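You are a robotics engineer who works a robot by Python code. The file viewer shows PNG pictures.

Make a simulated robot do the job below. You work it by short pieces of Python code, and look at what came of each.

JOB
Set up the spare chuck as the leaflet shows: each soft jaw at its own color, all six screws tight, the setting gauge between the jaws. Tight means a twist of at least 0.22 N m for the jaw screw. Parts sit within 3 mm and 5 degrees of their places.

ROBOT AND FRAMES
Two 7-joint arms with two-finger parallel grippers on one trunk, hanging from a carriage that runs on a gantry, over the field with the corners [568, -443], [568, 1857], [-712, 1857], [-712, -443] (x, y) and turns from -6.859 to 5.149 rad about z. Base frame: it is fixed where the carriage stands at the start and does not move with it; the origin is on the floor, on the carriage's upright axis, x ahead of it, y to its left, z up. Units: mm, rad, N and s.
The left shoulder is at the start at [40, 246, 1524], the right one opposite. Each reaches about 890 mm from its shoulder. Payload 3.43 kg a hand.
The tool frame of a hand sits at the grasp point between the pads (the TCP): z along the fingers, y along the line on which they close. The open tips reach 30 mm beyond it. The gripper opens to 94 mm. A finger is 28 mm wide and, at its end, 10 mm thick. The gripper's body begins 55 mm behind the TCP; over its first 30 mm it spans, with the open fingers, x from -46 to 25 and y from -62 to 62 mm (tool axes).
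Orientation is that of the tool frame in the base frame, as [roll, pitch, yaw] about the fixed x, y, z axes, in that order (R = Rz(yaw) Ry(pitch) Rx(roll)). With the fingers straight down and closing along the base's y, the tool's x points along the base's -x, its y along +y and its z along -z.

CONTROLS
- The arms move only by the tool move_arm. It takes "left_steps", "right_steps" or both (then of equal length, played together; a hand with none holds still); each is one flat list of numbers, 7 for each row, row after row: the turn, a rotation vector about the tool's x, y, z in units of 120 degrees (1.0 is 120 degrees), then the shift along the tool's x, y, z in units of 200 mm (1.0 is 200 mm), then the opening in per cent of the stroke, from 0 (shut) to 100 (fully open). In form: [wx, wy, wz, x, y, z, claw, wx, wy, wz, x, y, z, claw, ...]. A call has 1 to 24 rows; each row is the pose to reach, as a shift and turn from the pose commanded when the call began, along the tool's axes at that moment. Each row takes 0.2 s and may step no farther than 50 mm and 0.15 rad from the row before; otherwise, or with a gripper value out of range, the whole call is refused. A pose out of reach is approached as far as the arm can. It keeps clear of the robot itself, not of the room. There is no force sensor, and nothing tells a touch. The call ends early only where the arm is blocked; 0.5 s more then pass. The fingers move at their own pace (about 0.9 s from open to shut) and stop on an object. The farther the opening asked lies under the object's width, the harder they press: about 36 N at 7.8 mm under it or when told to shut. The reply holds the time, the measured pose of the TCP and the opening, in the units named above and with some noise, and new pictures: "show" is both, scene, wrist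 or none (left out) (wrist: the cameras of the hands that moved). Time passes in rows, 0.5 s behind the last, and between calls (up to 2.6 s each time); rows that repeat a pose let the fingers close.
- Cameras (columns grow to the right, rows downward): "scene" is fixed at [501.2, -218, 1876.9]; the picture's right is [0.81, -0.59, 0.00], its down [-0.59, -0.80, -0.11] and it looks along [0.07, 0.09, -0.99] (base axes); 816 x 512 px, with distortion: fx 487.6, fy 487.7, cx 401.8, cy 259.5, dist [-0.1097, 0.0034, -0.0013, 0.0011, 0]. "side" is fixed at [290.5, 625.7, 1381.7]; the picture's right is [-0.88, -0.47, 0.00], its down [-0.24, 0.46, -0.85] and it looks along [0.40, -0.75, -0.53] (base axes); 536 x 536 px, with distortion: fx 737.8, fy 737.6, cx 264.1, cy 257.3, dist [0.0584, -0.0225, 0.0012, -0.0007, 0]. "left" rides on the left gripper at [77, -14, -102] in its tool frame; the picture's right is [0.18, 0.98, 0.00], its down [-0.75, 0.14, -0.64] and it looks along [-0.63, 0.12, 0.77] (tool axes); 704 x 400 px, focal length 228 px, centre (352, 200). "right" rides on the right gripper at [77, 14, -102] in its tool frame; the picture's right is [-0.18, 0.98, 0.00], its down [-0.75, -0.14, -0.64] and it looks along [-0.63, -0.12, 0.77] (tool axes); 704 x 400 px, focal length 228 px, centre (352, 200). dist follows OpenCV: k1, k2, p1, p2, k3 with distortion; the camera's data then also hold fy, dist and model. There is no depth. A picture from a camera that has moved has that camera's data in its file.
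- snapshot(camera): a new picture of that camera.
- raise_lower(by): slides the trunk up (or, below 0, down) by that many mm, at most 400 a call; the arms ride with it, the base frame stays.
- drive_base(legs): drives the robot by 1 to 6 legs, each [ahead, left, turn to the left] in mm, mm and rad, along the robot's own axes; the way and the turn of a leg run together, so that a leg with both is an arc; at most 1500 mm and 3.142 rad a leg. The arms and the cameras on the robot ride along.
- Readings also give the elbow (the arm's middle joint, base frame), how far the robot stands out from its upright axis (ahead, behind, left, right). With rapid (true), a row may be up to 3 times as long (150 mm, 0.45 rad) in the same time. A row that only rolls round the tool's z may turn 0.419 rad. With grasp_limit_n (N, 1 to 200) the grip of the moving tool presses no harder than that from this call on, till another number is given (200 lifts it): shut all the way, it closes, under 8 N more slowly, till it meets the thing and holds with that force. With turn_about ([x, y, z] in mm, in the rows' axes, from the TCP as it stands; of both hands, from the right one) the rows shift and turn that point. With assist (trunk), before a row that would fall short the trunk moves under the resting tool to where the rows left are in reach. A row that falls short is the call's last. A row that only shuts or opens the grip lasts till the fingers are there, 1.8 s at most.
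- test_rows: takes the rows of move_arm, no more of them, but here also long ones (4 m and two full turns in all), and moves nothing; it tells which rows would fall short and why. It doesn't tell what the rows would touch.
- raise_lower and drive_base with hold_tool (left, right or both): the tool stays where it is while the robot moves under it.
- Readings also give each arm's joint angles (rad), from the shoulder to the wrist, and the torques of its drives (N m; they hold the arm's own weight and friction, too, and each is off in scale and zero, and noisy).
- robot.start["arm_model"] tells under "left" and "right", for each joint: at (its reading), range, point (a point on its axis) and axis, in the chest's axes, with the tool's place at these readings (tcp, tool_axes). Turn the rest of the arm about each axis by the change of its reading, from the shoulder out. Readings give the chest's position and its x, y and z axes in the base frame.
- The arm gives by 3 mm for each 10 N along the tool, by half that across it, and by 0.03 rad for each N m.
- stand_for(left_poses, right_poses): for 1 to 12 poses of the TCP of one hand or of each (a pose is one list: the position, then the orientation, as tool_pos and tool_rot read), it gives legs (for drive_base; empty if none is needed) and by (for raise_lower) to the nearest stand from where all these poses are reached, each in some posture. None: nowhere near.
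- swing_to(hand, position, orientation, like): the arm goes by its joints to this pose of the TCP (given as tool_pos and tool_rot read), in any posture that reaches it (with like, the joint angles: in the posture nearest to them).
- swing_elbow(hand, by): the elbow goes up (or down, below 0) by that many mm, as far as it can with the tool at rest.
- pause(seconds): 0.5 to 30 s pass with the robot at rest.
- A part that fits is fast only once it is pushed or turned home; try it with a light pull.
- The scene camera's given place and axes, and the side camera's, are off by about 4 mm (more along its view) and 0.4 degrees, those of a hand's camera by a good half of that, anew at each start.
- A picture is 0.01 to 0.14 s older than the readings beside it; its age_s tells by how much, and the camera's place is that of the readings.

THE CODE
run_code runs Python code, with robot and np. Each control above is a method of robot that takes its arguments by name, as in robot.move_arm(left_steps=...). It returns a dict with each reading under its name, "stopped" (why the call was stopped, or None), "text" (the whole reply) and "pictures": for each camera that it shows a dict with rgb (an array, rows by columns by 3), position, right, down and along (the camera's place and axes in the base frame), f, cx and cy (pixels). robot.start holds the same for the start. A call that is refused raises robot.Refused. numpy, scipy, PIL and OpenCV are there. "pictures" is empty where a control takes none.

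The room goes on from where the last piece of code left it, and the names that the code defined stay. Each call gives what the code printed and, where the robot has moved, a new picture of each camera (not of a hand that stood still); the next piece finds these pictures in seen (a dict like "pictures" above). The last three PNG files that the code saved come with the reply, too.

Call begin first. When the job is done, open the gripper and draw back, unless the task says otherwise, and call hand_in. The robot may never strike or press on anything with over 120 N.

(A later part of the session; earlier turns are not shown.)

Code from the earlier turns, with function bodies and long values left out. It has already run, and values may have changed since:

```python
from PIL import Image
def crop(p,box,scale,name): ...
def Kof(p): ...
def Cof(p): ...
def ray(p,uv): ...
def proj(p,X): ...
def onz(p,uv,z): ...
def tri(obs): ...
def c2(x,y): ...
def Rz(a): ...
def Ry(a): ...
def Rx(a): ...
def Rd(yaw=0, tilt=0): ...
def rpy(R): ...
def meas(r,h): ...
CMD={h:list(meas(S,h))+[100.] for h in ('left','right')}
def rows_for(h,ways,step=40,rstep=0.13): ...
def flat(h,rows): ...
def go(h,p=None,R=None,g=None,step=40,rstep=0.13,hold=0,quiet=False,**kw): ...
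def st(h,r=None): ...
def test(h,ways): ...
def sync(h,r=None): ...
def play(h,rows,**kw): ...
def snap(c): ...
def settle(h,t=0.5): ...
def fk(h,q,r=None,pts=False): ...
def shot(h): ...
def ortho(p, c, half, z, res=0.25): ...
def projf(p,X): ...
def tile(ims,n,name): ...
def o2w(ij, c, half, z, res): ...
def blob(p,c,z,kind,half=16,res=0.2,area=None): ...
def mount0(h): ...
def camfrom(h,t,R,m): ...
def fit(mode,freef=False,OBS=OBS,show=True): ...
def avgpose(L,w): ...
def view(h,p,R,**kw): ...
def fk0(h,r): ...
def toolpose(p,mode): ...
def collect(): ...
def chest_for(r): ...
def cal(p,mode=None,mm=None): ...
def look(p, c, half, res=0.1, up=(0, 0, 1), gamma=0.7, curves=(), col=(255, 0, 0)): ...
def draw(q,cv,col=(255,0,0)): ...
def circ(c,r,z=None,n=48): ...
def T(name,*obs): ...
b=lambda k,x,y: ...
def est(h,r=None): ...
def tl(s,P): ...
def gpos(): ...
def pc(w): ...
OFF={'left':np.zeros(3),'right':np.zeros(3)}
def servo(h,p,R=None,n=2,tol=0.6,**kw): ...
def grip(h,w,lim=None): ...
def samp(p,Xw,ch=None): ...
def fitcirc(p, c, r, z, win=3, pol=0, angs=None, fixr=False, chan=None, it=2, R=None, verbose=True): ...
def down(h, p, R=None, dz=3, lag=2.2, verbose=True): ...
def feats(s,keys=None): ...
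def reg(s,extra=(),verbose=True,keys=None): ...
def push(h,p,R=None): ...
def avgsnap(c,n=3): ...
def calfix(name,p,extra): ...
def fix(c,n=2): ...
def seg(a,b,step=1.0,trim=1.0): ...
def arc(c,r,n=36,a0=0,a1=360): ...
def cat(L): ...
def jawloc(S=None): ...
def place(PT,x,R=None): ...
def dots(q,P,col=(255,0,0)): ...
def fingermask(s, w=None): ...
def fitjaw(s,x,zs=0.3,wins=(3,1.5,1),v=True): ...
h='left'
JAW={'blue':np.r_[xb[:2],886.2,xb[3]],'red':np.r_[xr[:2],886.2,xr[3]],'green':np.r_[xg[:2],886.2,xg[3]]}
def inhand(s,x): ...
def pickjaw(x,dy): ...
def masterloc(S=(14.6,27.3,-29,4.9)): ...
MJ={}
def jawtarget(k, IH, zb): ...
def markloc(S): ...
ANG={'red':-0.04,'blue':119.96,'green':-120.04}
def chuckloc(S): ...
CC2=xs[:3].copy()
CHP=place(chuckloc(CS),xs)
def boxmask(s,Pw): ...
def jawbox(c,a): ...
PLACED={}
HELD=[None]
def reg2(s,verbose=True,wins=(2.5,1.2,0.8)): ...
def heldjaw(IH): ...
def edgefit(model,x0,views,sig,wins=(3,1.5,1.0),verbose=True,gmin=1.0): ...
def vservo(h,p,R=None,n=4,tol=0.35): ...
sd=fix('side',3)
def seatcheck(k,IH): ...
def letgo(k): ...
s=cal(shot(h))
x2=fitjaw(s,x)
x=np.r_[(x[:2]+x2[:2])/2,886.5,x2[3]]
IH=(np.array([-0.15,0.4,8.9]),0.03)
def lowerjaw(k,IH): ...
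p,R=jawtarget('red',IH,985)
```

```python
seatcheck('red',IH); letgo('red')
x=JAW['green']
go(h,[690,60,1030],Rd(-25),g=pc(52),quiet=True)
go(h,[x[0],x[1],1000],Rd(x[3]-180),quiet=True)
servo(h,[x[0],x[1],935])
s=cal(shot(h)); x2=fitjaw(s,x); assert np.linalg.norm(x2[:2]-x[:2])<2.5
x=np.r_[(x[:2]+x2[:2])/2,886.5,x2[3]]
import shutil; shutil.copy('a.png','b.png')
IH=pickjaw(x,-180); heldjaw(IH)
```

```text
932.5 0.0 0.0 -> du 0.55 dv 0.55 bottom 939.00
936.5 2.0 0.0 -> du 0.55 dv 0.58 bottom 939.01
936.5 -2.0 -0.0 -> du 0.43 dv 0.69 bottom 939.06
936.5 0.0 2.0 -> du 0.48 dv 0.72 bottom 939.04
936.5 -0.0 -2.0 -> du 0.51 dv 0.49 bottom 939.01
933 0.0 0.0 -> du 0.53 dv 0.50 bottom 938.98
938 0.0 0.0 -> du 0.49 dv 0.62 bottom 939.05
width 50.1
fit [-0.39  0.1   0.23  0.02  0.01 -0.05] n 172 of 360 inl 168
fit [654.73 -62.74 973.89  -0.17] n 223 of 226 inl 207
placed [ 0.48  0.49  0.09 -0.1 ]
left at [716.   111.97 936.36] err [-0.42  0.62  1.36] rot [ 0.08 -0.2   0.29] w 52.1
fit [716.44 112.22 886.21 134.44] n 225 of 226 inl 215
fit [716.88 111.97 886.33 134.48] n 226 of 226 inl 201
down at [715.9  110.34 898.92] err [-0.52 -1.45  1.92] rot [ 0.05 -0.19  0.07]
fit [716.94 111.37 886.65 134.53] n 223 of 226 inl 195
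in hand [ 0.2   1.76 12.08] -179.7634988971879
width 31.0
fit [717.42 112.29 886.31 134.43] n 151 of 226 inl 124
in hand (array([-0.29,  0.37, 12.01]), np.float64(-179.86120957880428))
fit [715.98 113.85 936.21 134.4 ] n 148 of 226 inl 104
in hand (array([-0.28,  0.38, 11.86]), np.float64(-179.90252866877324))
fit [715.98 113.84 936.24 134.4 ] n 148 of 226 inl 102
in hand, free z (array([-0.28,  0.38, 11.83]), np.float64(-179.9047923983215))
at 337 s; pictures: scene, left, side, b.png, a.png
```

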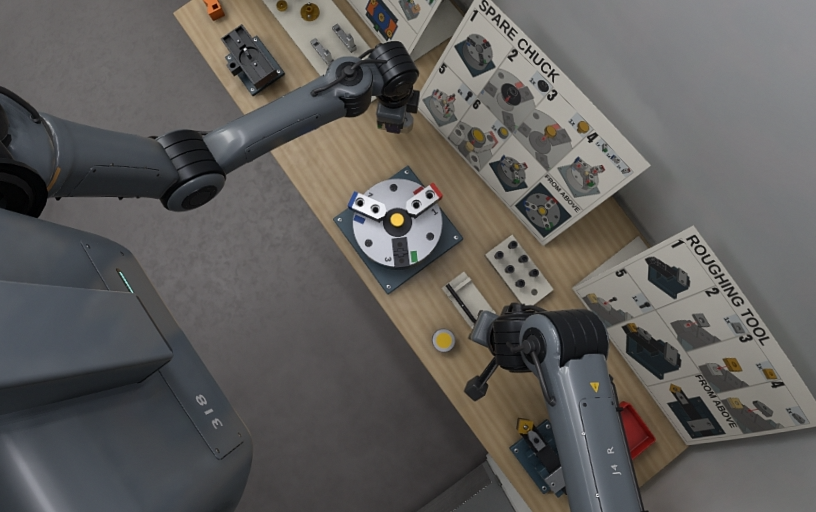

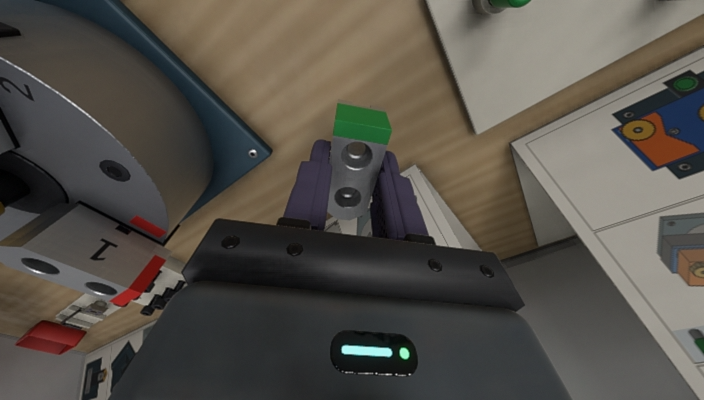

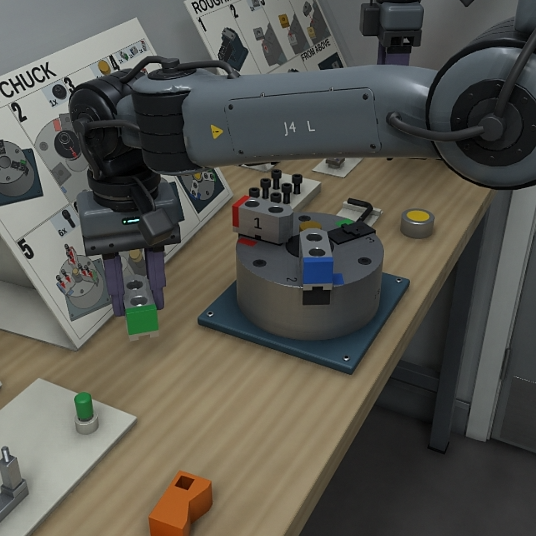

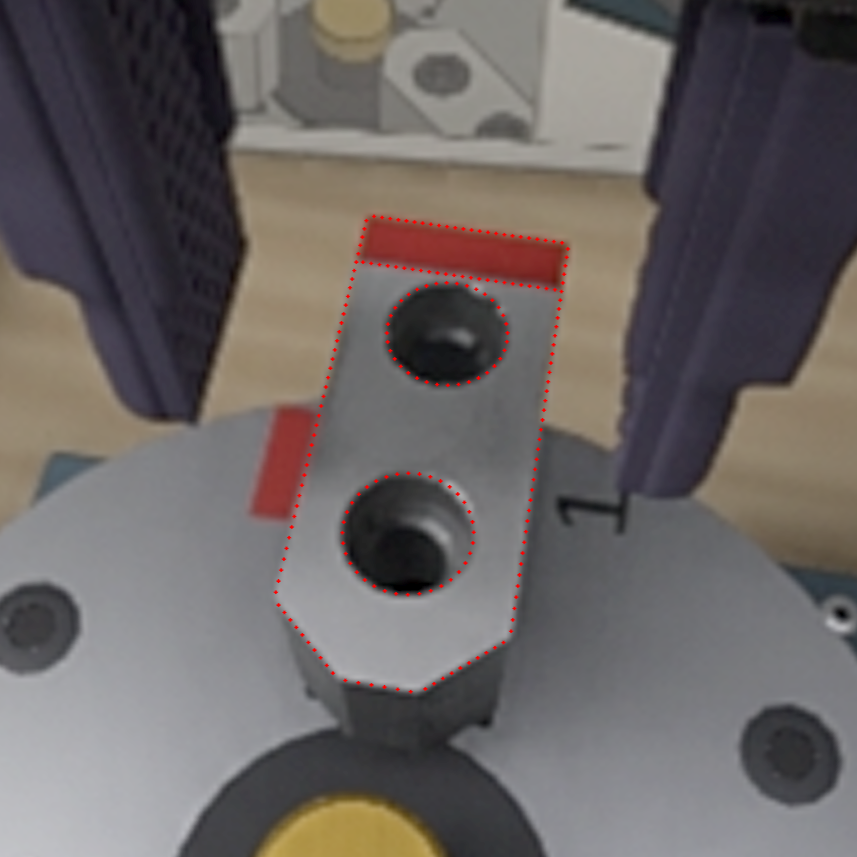

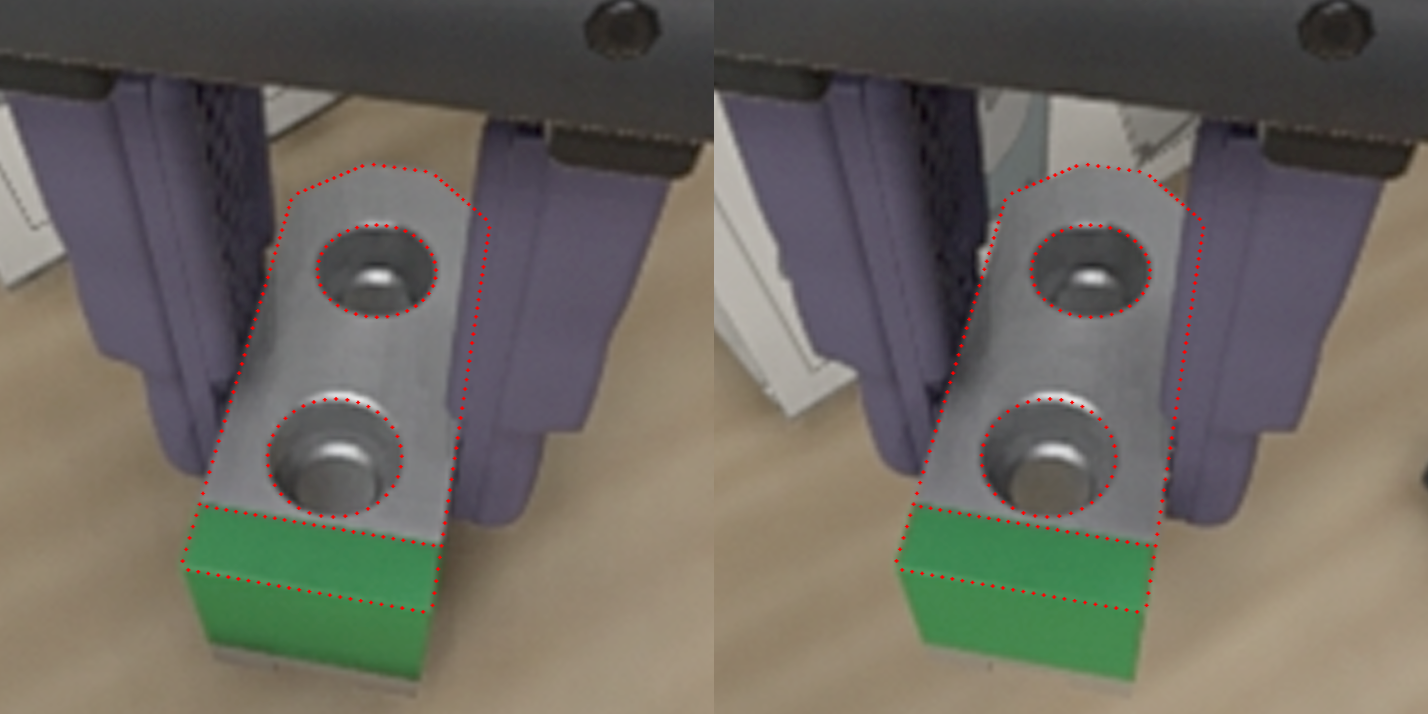

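```python
go('right',[620,-400,1060],Rd(30),quiet=True)
go(h,[700,100,1040],quiet=True)
go(h,[680,40,1040],Rd(60),quiet=True)
p,R=jawtarget('green',IH,990)
go(h,p+OFF[h],R,quiet=True)
zb=lowerjaw('green',IH)
```

```text
vis 145 err [ 0.68 -1.89  0.07] rot [ 0.12 -0.03  0.3 ]
 vis 159 err [ 0.28 -0.51  0.58] rot [ 0.1  -0.03  0.36]
 vis 152 err [-0.7  -0.03  1.19] rot [ 0.07 -0.08  0.23]
 vis 155 err [-0.11  0.78 -0.37] rot [ 0.06 -0.01  0.29]
 vis 154 err [0.57 0.16 0.17] rot [ 0.1  -0.04  0.25]
 vis 154 err [0.53 0.16 0.1 ] rot [ 0.1  -0.04  0.26]
 vis 150 err [-0.13 -0.53  0.55] rot [ 0.07 -0.04  0.28]
[ 562.87 -116.37  989.81] [-0.43  0.9   1.54] [ 0.05 -0.12  0.33]
[ 562.87 -116.37  988.56] [-1.23  0.73  1.28] [ 0.1  -0.03  0.36]
[ 562.87 -116.37  987.31] [0.12 0.34 0.87] [ 0.02 -0.01  0.32]
[ 562.87 -116.37  986.06] [-0.62  0.18  0.76] [-0.08 -0.1   0.28]
[ 562.87 -116.37  984.81] [-0.81  0.11  1.06] [ 0.05 -0.04  0.24]
[ 562.87 -116.37  983.56] [-0.69 -0.21  2.17] [0.16 0.09 0.29]
[ 562.87 -116.37  982.31] [-0.48 -0.05  3.42] [0.12 0.11 0.32]
contact at [ 562.4  -116.42  985.73] err [-0.48 -0.05  3.42] rot [0.12 0.11 0.32]
fit [ 0.54  0.36  0.07  0.01  0.01 -0.01] n 156 of 360 inl 147
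jaw at [ 0.   -0.25 35.01] bottom 938.8074590727712
at 355 s; pictures: scene, right, left, side, a.png
```

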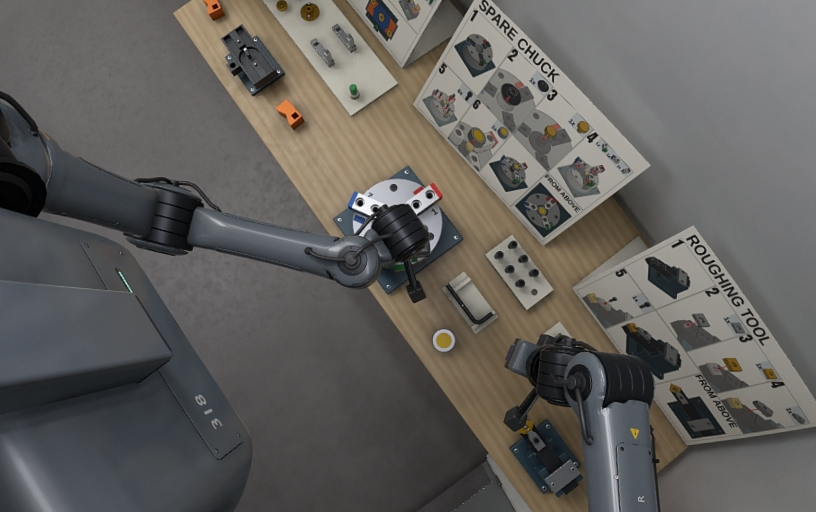

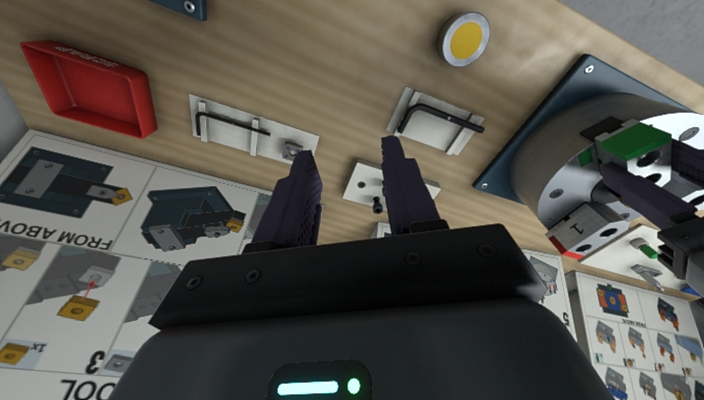

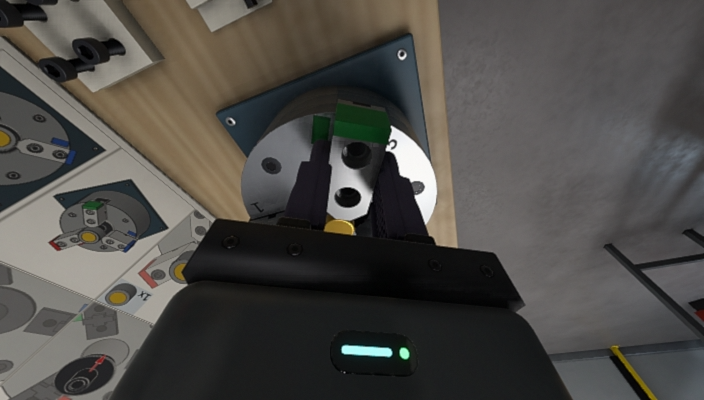

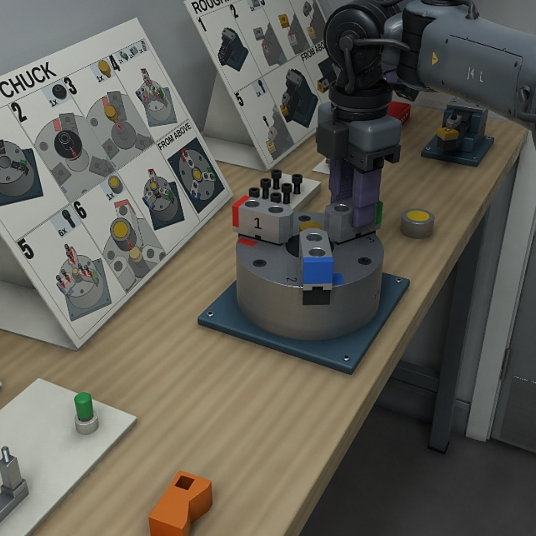

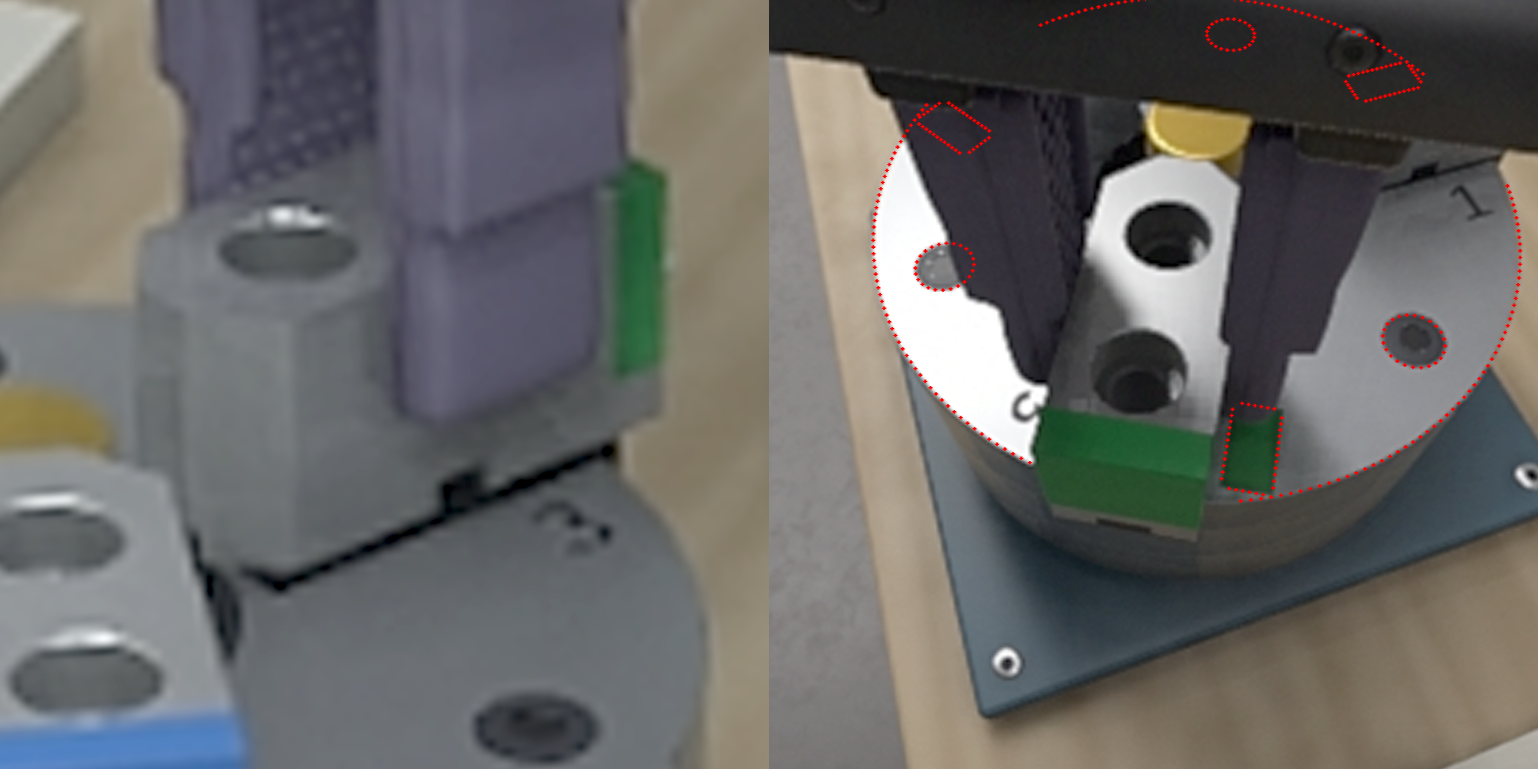

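```python
seatcheck('green',IH); letgo('green')
go('left',[640,60,1035],Rd(20),quiet=True)
go('left',[660,180,1020],Rd(-60),quiet=True)
h='right'
SCR={'a':(723.9,-234.3),'b':(723.7,-269.9),'c':(723.6,-305.5),'d':(759.3,-234.3),'e':(759.2,-269.9),'f':(759.1,-305.5)}
go(h,[715,-290,1000],Rd(45),g=100,quiet=True)
SS=[]
for p,yaw in (([750,-270,965],0),([742,-250,965],90)):
    servo(h,p,Rd(yaw)); SS.append(fingermask(cal(shot(h))))
def headloc(r=8): return cat([arc((0,0,0),r,36,-100,100)])
tile([ortho(s,(741,-270),55,899,0.14) for s in SS],2,'a.png')
```

```text
932.5 0.0 0.0 -> du 0.23 dv 0.14 bottom 938.78
936.5 2.0 0.0 -> du 0.27 dv 0.13 bottom 938.75
936.5 -2.0 -0.0 -> du 0.19 dv 0.15 bottom 938.79
936.5 0.0 2.0 -> du -0.26 dv 0.15 bottom 938.84
936.5 -0.0 -2.0 -> du 0.20 dv -0.66 bottom 938.82
933 0.0 0.0 -> du 0.20 dv -0.27 bottom 938.75
938 0.0 0.0 -> du 0.20 dv -0.49 bottom 938.96
width 50.0
fit [ 0.81  0.17 -0.44  0.01 -0.01 -0.02] n 141 of 360 inl 135
fit [ 562.5  -115.75  974.41 -119.94] n 221 of 226 inl 183
placed [-0.19  0.19  0.61  0.13]
right at [ 750.04 -269.4   964.33] err [ 0.04  0.6  -0.67] rot [0.05 0.21 0.01] w 94.0
right at [ 741.48 -249.92  965.17] err [-0.52  0.08  0.17] rot [-0.22 -0.1  -0.08] w 94.0
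at 378 s; pictures: scene, right, left, side, a.png
```

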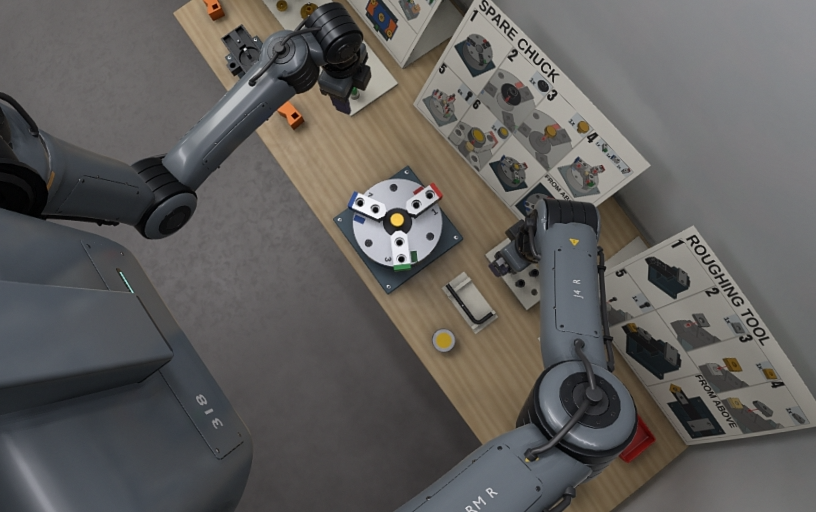

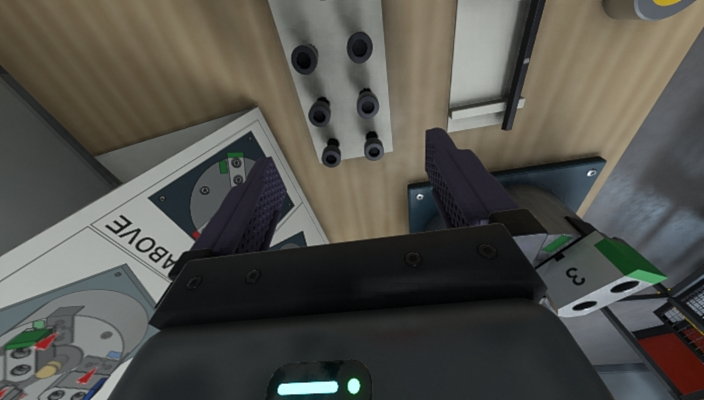

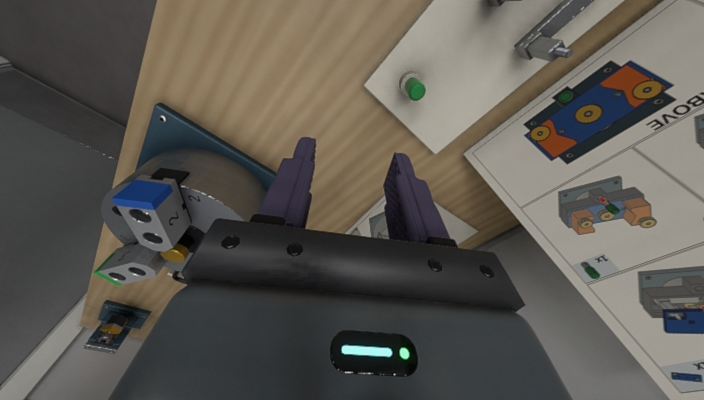

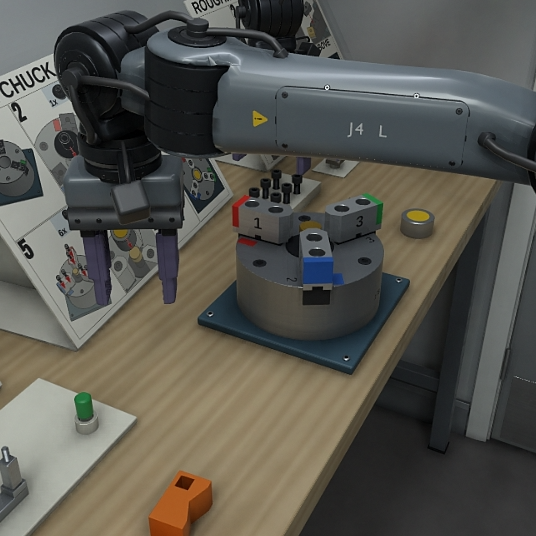

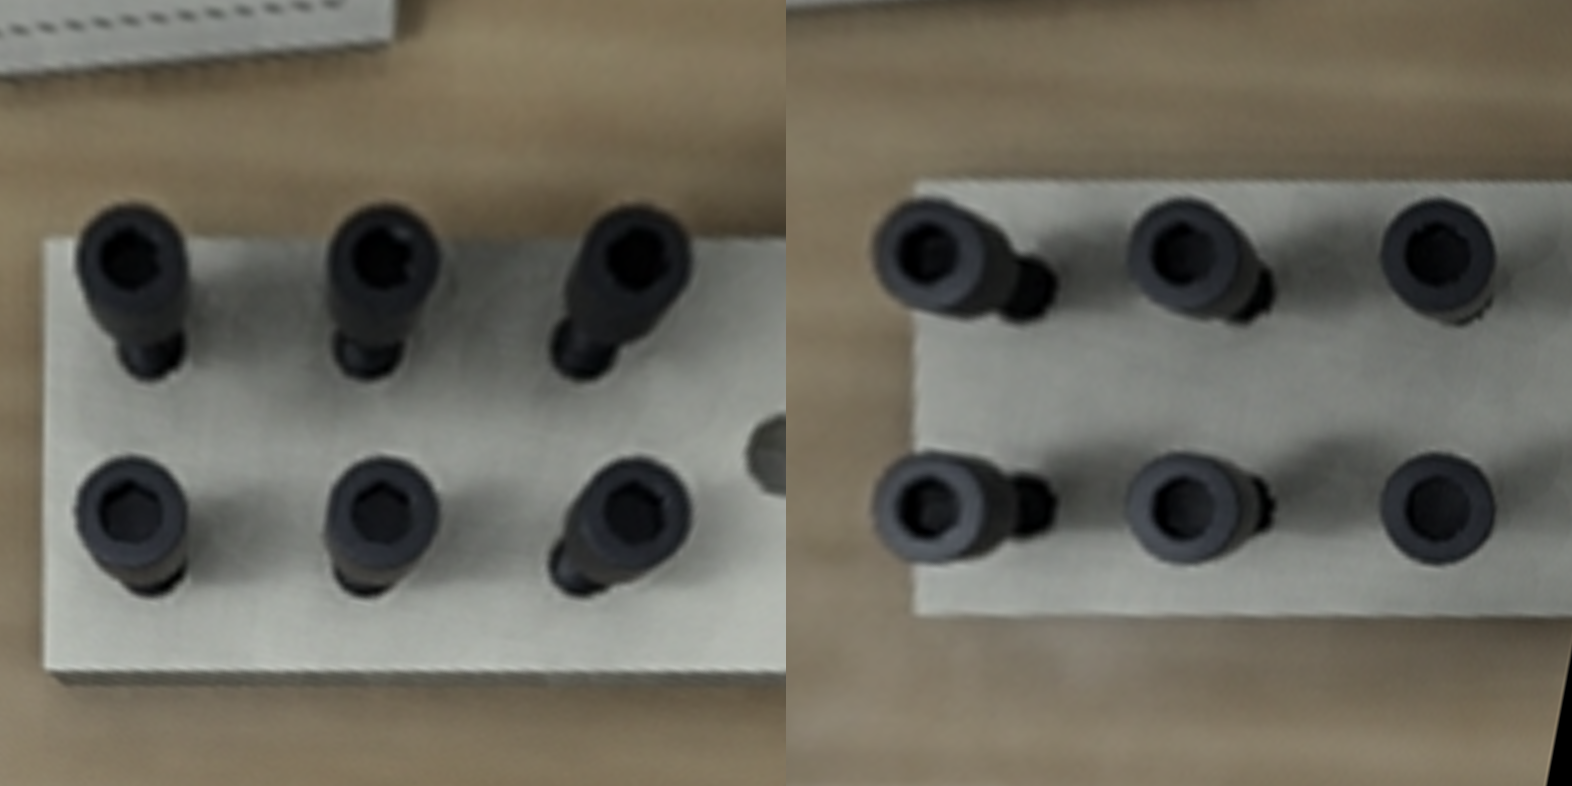

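```python
def cylsil(cam,c,axis,r,l0,l1,top=True,bot=True,n=10,sides=True):
    # silhouette of a cylinder from c+axis*l0 (end nearer the camera's side: top) to c+axis*l1
    axis=axis/np.linalg.norm(axis); d=cam-c; d=d-axis*(d@axis); D=np.linalg.norm(d); e1=d/D; e2=np.cross(axis,e1)
    al=np.arccos(min(r/D,1)); L=[]
    def ar(l,a0,a1,n):
        a=np.linspace(a0,a1,n)[:,None]; return c+axis*l+r*(np.cos(a)*e1+np.sin(a)*e2),-np.sin(a)*e1+np.cos(a)*e2
    if top: L.append(ar(l0,al,2*np.pi-al,20))
    if bot: L.append(ar(l1,-al,al,20))
    if sides:
        for sg in (1,-1):
            o=c+r*(np.cos(al)*e1+sg*np.sin(al)*e2); L.append(seg(o+axis*l0,o+axis*l1,n,0.5))
    return cat(L)
DN=np.array([0,0,-1.])
def headmodel(s,x): return cylsil(s['position'],x[:3],DN,x[3],0.3,10,n=6,bot=False)
HP={}
for k,c in SCR.items():
    x=np.r_[c,899,7.9]
    xs_=[edgefit(lambda x:headmodel(s,x),x,[s],[2,2,0.01,0.3],wins=(2,1),verbose=False) for s in SS]
    print(k,xs_[0],xs_[1]); HP[k]=(xs_[0][:2]+xs_[1][:2])/2
def hfit(s,c,z):
    x=edgefit(lambda x:headmodel(s,x),np.r_[c[:2],z,7.9],[fingermask(s)],[2,2,0.01,0.1],wins=(2.5,1.2,1),verbose=False); return x[:3]
P=HP['a']
go(h,[*P,960],Rd(0),g=pc(26),quiet=True)
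servo(h,[*P,938])
s=cal(shot(h)); c=hfit(s,P,899); print(c,edgefit.inl)
assert np.linalg.norm(c[:2]-P)<1.8
assert down(h,[*P,918.5],dz=4)
s=cal(shot(h)); c=hfit(s,P,899); print(c,edgefit.inl,s['R'].T@(c-s['t']))
Image.fromarray(dots(look(s,c+[0,0,-10],30,0.08),headmodel(s,np.r_[c,7.9])[0])['rgb']).save('a.png')
```

```text
a [ 724.24 -233.3   899.      7.81] [ 724.84 -234.61  899.      7.93]
b [ 724.27 -268.68  899.      7.78] [ 724.8  -270.27  899.      7.89]
c [ 724.28 -304.13  899.      7.69] [ 724.76 -306.09  899.      7.89]
d [ 759.76 -233.33  899.      7.7 ] [ 760.48 -234.78  899.      7.83]
e [ 759.75 -268.81  899.      7.68] [ 760.41 -270.5   899.      7.83]
f [ 759.82 -304.26  899.      7.63] [ 760.31 -306.19  899.      7.87]
right at [ 724.89 -233.35  937.67] err [ 0.35  0.6  -0.33] rot [-0.23  0.14 -0.12] w 26.7
[ 724.04 -233.49  899.  ] 29
down at [ 725.76 -232.19  916.76] err [ 1.22  1.76 -1.74] rot [-0.15  0.06 -0.1 ]
[ 724.07 -233.51  899.  ] 25 [ 1.75 -0.77 17.81]
at 387 s; pictures: scene, right, side, a.png
```

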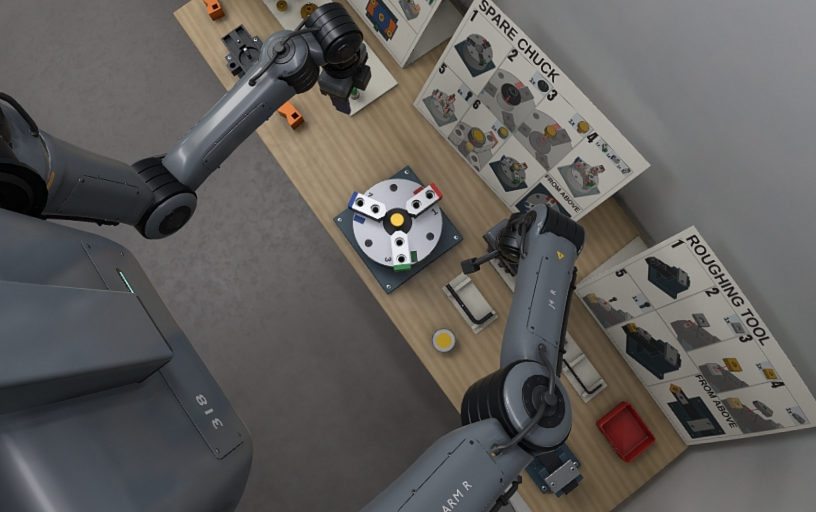

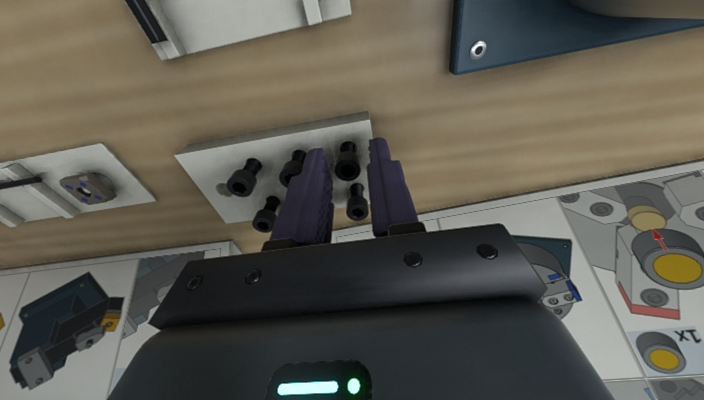

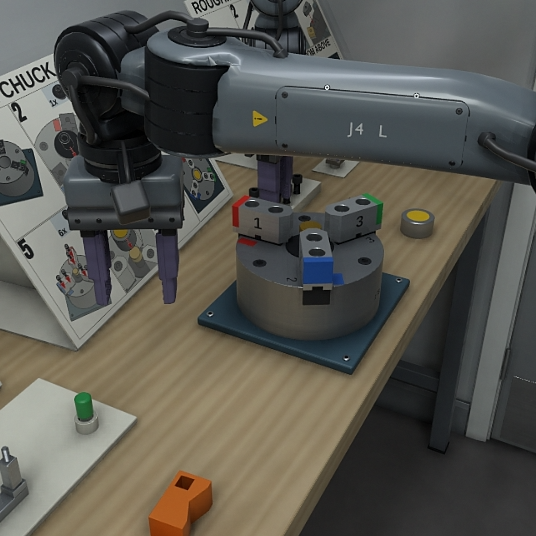

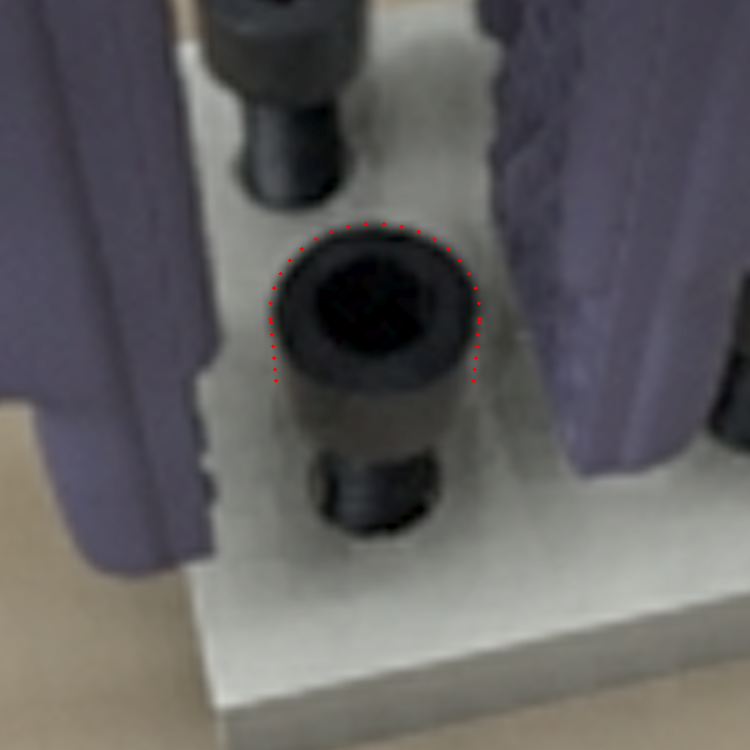

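```python
def centre_on(h,fitf,z,tol=0.5,n=3):
    for i in range(n+1):
        s=cal(shot(h)); c=fitf(s); d=c-s['t']; d[2]=z-s['t'][2]; print(' off',d)
        if (np.abs(d[:2]).max()<tol and abs(d[2])<0.9) or i==n: return s,c
        assert np.abs(d).max()<4
        OFF[h]=OFF[h]+0.8*d; go(h,CMD[h][0]+0.8*d,quiet=True)
s,c=centre_on(h,lambda s:hfit(s,P,898.4),919)
grip(h,0,lim=25)
s1=cal(shot(h)); print(s1['t'])
for i in range(3): go(h,CMD[h][0]+[0,0,7],quiet=True); print(est(h)[0]-CMD[h][0]+OFF[h])
go(h,CMD[h][0]+[0,0,25],quiet=True)
s2=cal(shot(h))
Image.fromarray(look(s2,tl(s2,[0,0,38]),30,0.08,curves=[tl(s2,[[0,0,20],[0,0,65]])])['rgb']).save('a.png')
```

```text
off [-1.46 -0.86  2.2 ]
 off [ 0.1  -0.   -0.14]
width 15.0
[ 724.29 -232.95  919.14]
[-0.2   0.36 -0.61]
[-0.42 -0.23  0.26]
[-0.62  0.95  1.46]
at 394 s; pictures: scene, right, side, a.png
```

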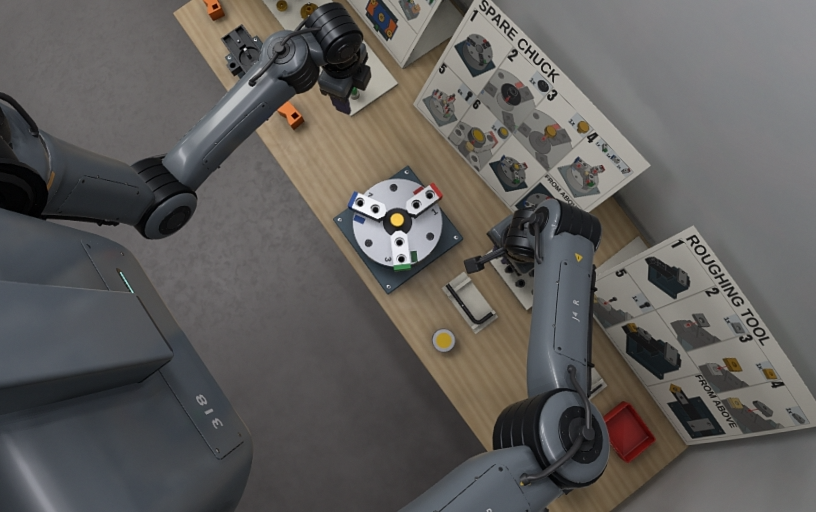

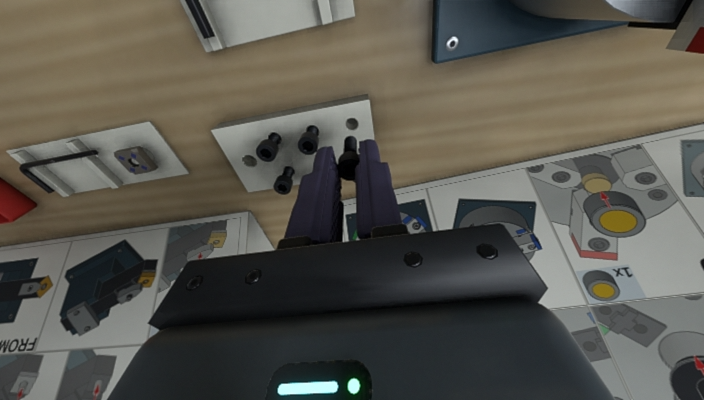

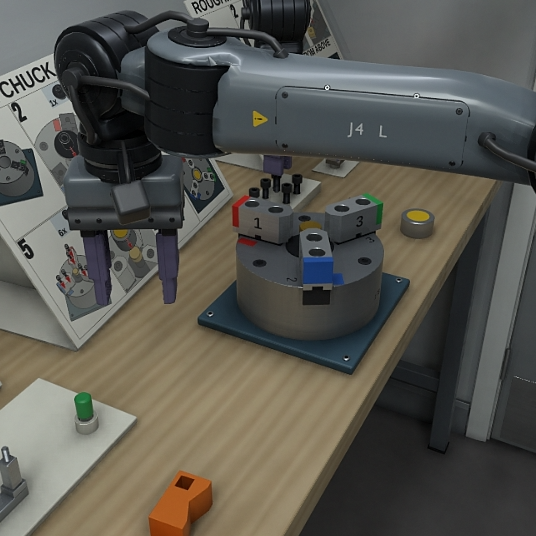

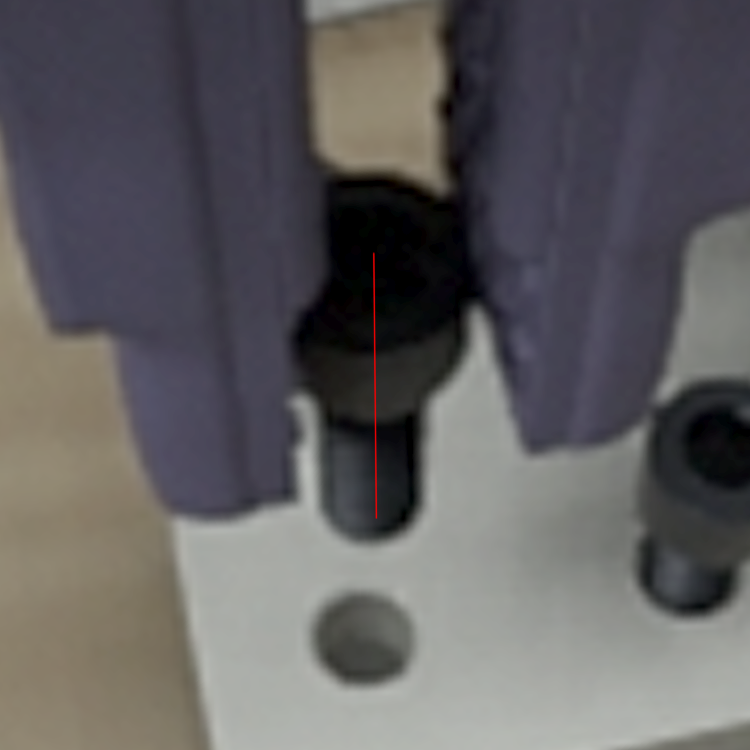

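```python
test('left',[([660,200,1120],Rd(-30,30)),([680,220,1330],Rd(0,70))])
go('left',[660,200,1120],Rd(-30,30),quiet=True)
go('left',[680,220,1330],Rd(0,70))
HOLE={}
for k in MJ:
    u=Rz(ANG[k])[:,0]
    HOLE[k+'_o']=CC2+77*u; HOLE[k+'_i']=CC2+45*u
for k in HOLE: HOLE[k][2]=974
print(HOLE)
go(h,[720,-230,1060],quiet=True)
H=HOLE['blue_o']
go(h,[H[0],H[1],1060],Rd(24),quiet=True)
s=vservo(h,[H[0],H[1],1042],Rd(24),tol=0.5)
sd=fix('side',3)
def pair(s,sd,H,z=985,half=32,name='a.png'):
    ax=np.array([[H[0],H[1],960],[H[0],H[1],1030]]); c=[H[0],H[1],z]
    tile([look(v,c,half,half/375,gamma=0.6,curves=[ax,circ(H,8.8)])['rgb'] for v in (sd,s)],2,name)
pair(s,sd,H,995)
```

```text
left hand would fall short: row 2 (row 2: the arm would meet the robot's body; short by 188.0 mm and 0.785 rad; another posture of the arm reaches the last pose; with assist the robot looks for a place from which the rows are in reach)
STOPPED None
t: 397.9
left_tool_pos: [661.0, 204.9, 1158.9]
left_tool_rot: [3.102, 0.655, 2.69]
left_gripper_width: 50.0
left_joint angles: [0.115, -0.216, 0.316, 2.049, 1.459, -1.758, -2.206]
left_joint torques: [11.48, 1.74, -2.34, 8.03, -0.8, -0.56, 0.0]
left_elbow: [328.4, 72.2, 1213.9]
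left hand out of reach, approached as far as the arm can: row 2 (row 2: the arm would meet the robot's body; short by 21.0 mm and 0.087 rad)
right_tool_pos: [723.7, -235.1, 966.7]
right_tool_rot: [-3.138, -0.002, 3.138]
right_gripper_width: 15.0
right_joint angles: [1.014, 0.255, -1.611, 0.96, -1.103, -0.33, 2.21]
right_joint torques: [23.68, 0.01, 6.99, 4.32, -0.23, 0.27, -0.04]
right_elbow: [543.0, -413.7, 1364.3]
left joints allow a turn about the tool's z of: [0.0, -5.061]
trunk travel left (down, up): [-693.0, 88.0]
robot x, y, heading: [220.2, -110.6, -0.004]
stands out: [581.0, 94.0, 416.0, 374.0]
chest position: [220.5, -110.4, 1540.6]
chest axes: [[1.0, -0.0022, -0.0001], [0.0022, 1.0, -0.0001], [0.0001, 0.0001, 1.0]]
Traceback (most recent call last):
  File "code60", line 4, in <module>
    go('left',[680,220,1330],Rd(0,70))
    ~~^^^^^^^^^^^^^^^^^^^^^^^^^^^^^^^^
  File "code3", line 42, in go
    r=play(h,rows,**kw)
  File "code4", line 13, in play
    sync(h,r); raise RuntimeError('move stopped')
               ^^^^^^^^^^^^^^^^^^^^^^^^^^^^^^^^^^
RuntimeError: move stopped
at 398 s; pictures: scene, left, side
```

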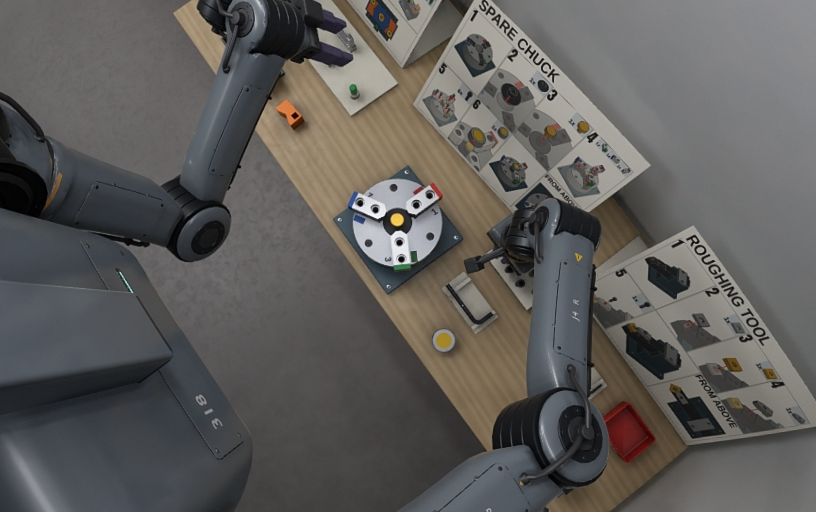

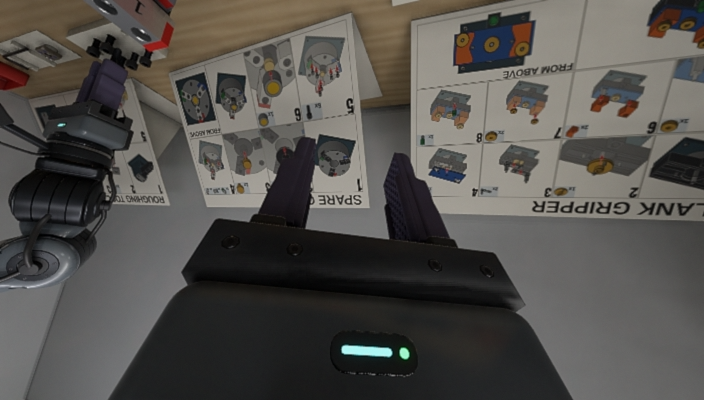

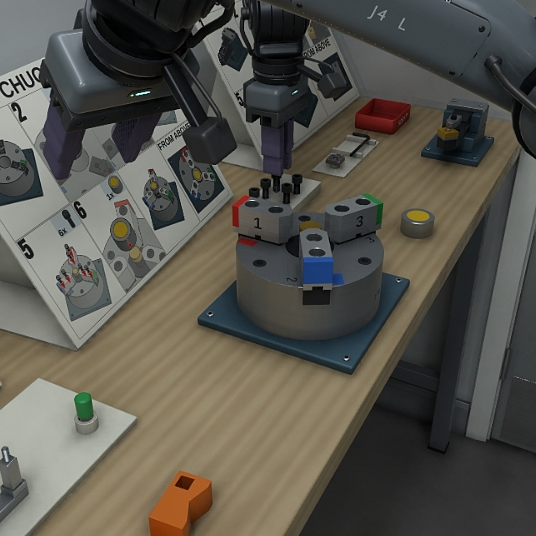

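```python
HOLE={}
for k in MJ:
    u=Rz(ANG[k])[:,0]
    HOLE[k+'_o']=CC2+77*u; HOLE[k+'_i']=CC2+45*u
for k in HOLE: HOLE[k][2]=974
print(HOLE)
go(h,[720,-230,1060],quiet=True)
H=HOLE['blue_o']
go(h,[H[0],H[1],1060],Rd(24),quiet=True)
s=vservo(h,[H[0],H[1],1042],Rd(24),tol=0.5)
sd=fix('side',3)
def pair(s,sd,H,z=985,half=32,name='a.png'):
    ax=np.array([[H[0],H[1],960],[H[0],H[1],1030]]); c=[H[0],H[1],z]
    tile([look(v,c,half,half/375,gamma=0.6,curves=[ax,circ(H,8.8)])['rgb'] for v in (sd,s)],2,name)
pair(s,sd,H,995)
```

```text
{'red_o': array([670.27, -63.12, 974.  ]), 'red_i': array([638.27, -63.09, 974.  ]), 'blue_o': array([554.81,   3.65, 974.  ]), 'blue_i': array([570.8 , -24.08, 974.  ]), 'green_o': array([ 554.72, -129.72,  974.  ]), 'green_i': array([ 570.74, -102.02,  974.  ])}
 vis 157 err [0.41 0.11 1.03] rot [-0.15 -0.   -0.2 ]
 vis 155 err [0.35 0.1  0.05] rot [-0.15  0.02 -0.18]
at 403 s; pictures: scene, right, side, a.png
```

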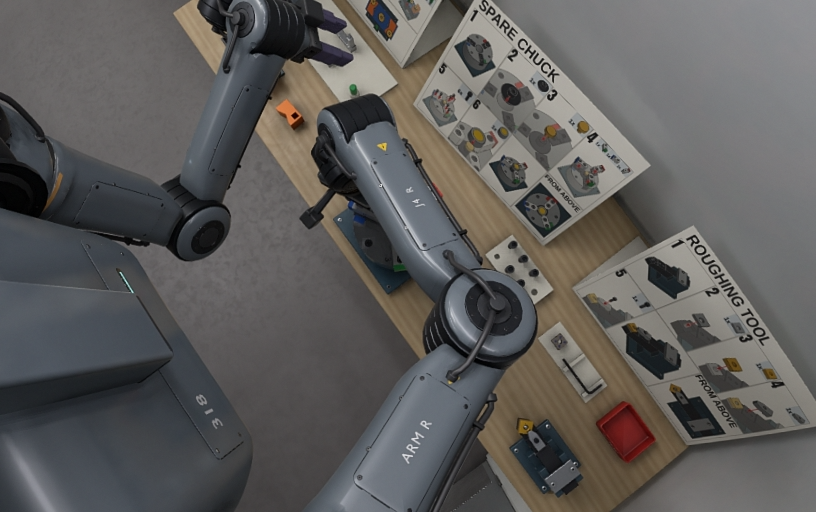

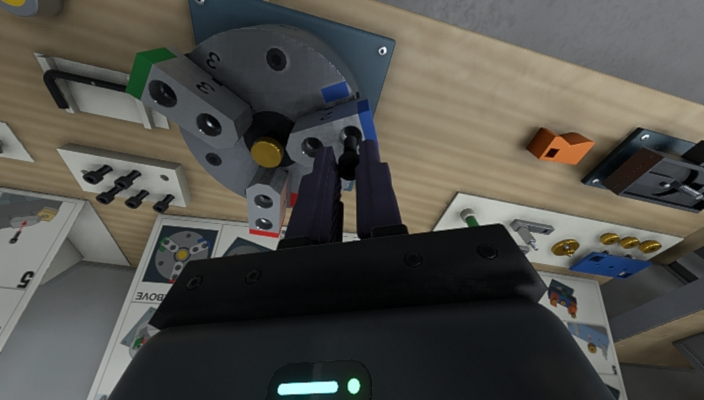

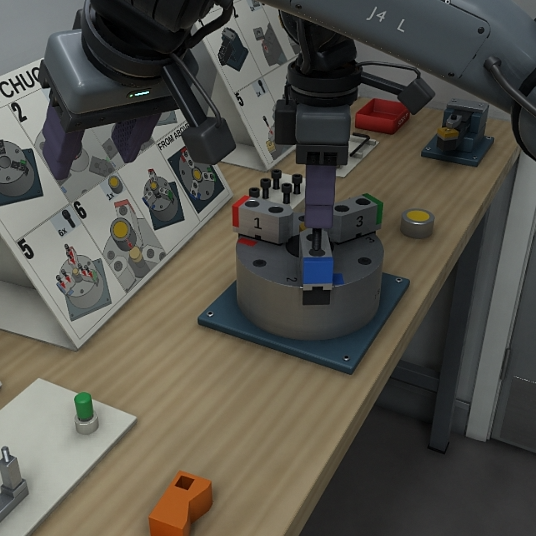

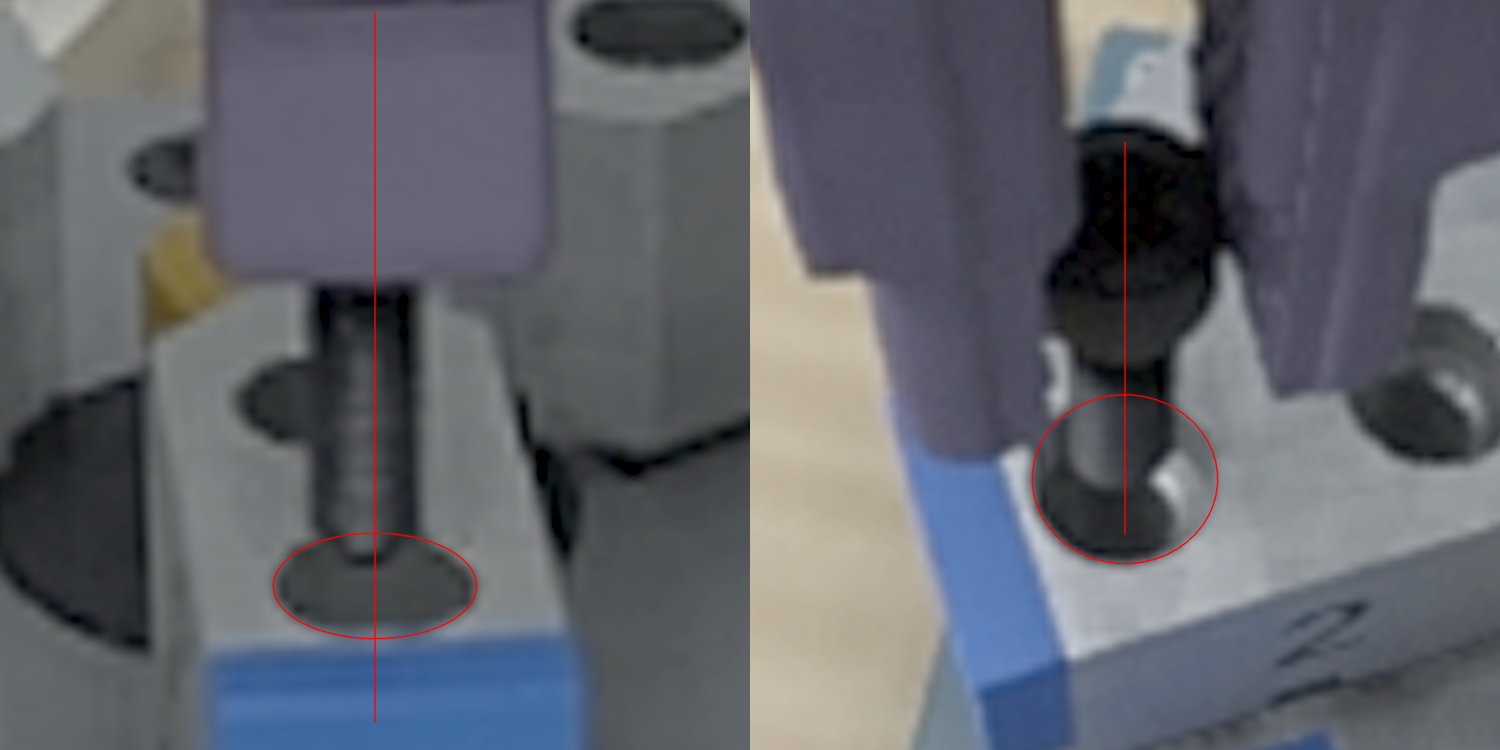

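```python
TS=H[:2]-0.5*np.array([.91,.41])-0.2*np.array([-.41,.91])
s=vservo(h,[*TS,1028],tol=0.45)
ok=down(h,[*TS,1006],dz=2,lag=2.5,verbose=2)
s=reg2(cal(shot(h))); sd=fix('side',3); print(s['t']); pair(s,sd,H,980)
```

```text
vis 157 err [-0.16 -0.02 -0.97] rot [-0.15 -0.02 -0.17]
[ 554.44    3.26 1026.  ] [-0.09 -0.14  0.07] [-0.21 -0.02 -0.21]
[ 554.44    3.26 1024.  ] [-1.01 -0.07  0.13] [-0.15  0.05 -0.18]
[ 554.44    3.26 1022.  ] [-0.58  0.47 -0.09] [-0.16 -0.02 -0.24]
[ 554.44    3.26 1020.  ] [-0.29  0.69 -0.9 ] [-0.15 -0.01 -0.21]
[ 554.44    3.26 1018.  ] [-0.71 -0.13 -0.5 ] [-0.19  0.03 -0.16]
[ 554.44    3.26 1016.  ] [-0.64 -0.03 -0.63] [-0.17  0.04 -0.24]
[ 554.44    3.26 1014.  ] [-0.84  0.39 -0.6 ] [-0.27  0.   -0.17]
[ 554.44    3.26 1012.  ] [-0.73 -0.26 -0.25] [-0.18  0.03 -0.2 ]
[ 554.44    3.26 1010.  ] [-1.26 -0.01 -0.44] [-0.17  0.04 -0.21]
[ 554.44    3.26 1008.  ] [-0.33  1.16 -0.63] [-0.16  0.03 -0.23]
[ 554.44    3.26 1006.  ] [-0.58  1.88  0.17] [-0.17  0.05 -0.11]
down at [ 553.86    5.14 1006.17] err [-0.58  1.88  0.17] rot [-0.17  0.05 -0.11]
fit [ 0.35 -1.21 -0.31 -0.02 -0.   -0.01] n 160 of 360 inl 130
[ 554.32    4.14 1005.57]
at 411 s; pictures: scene, right, side, a.png
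```

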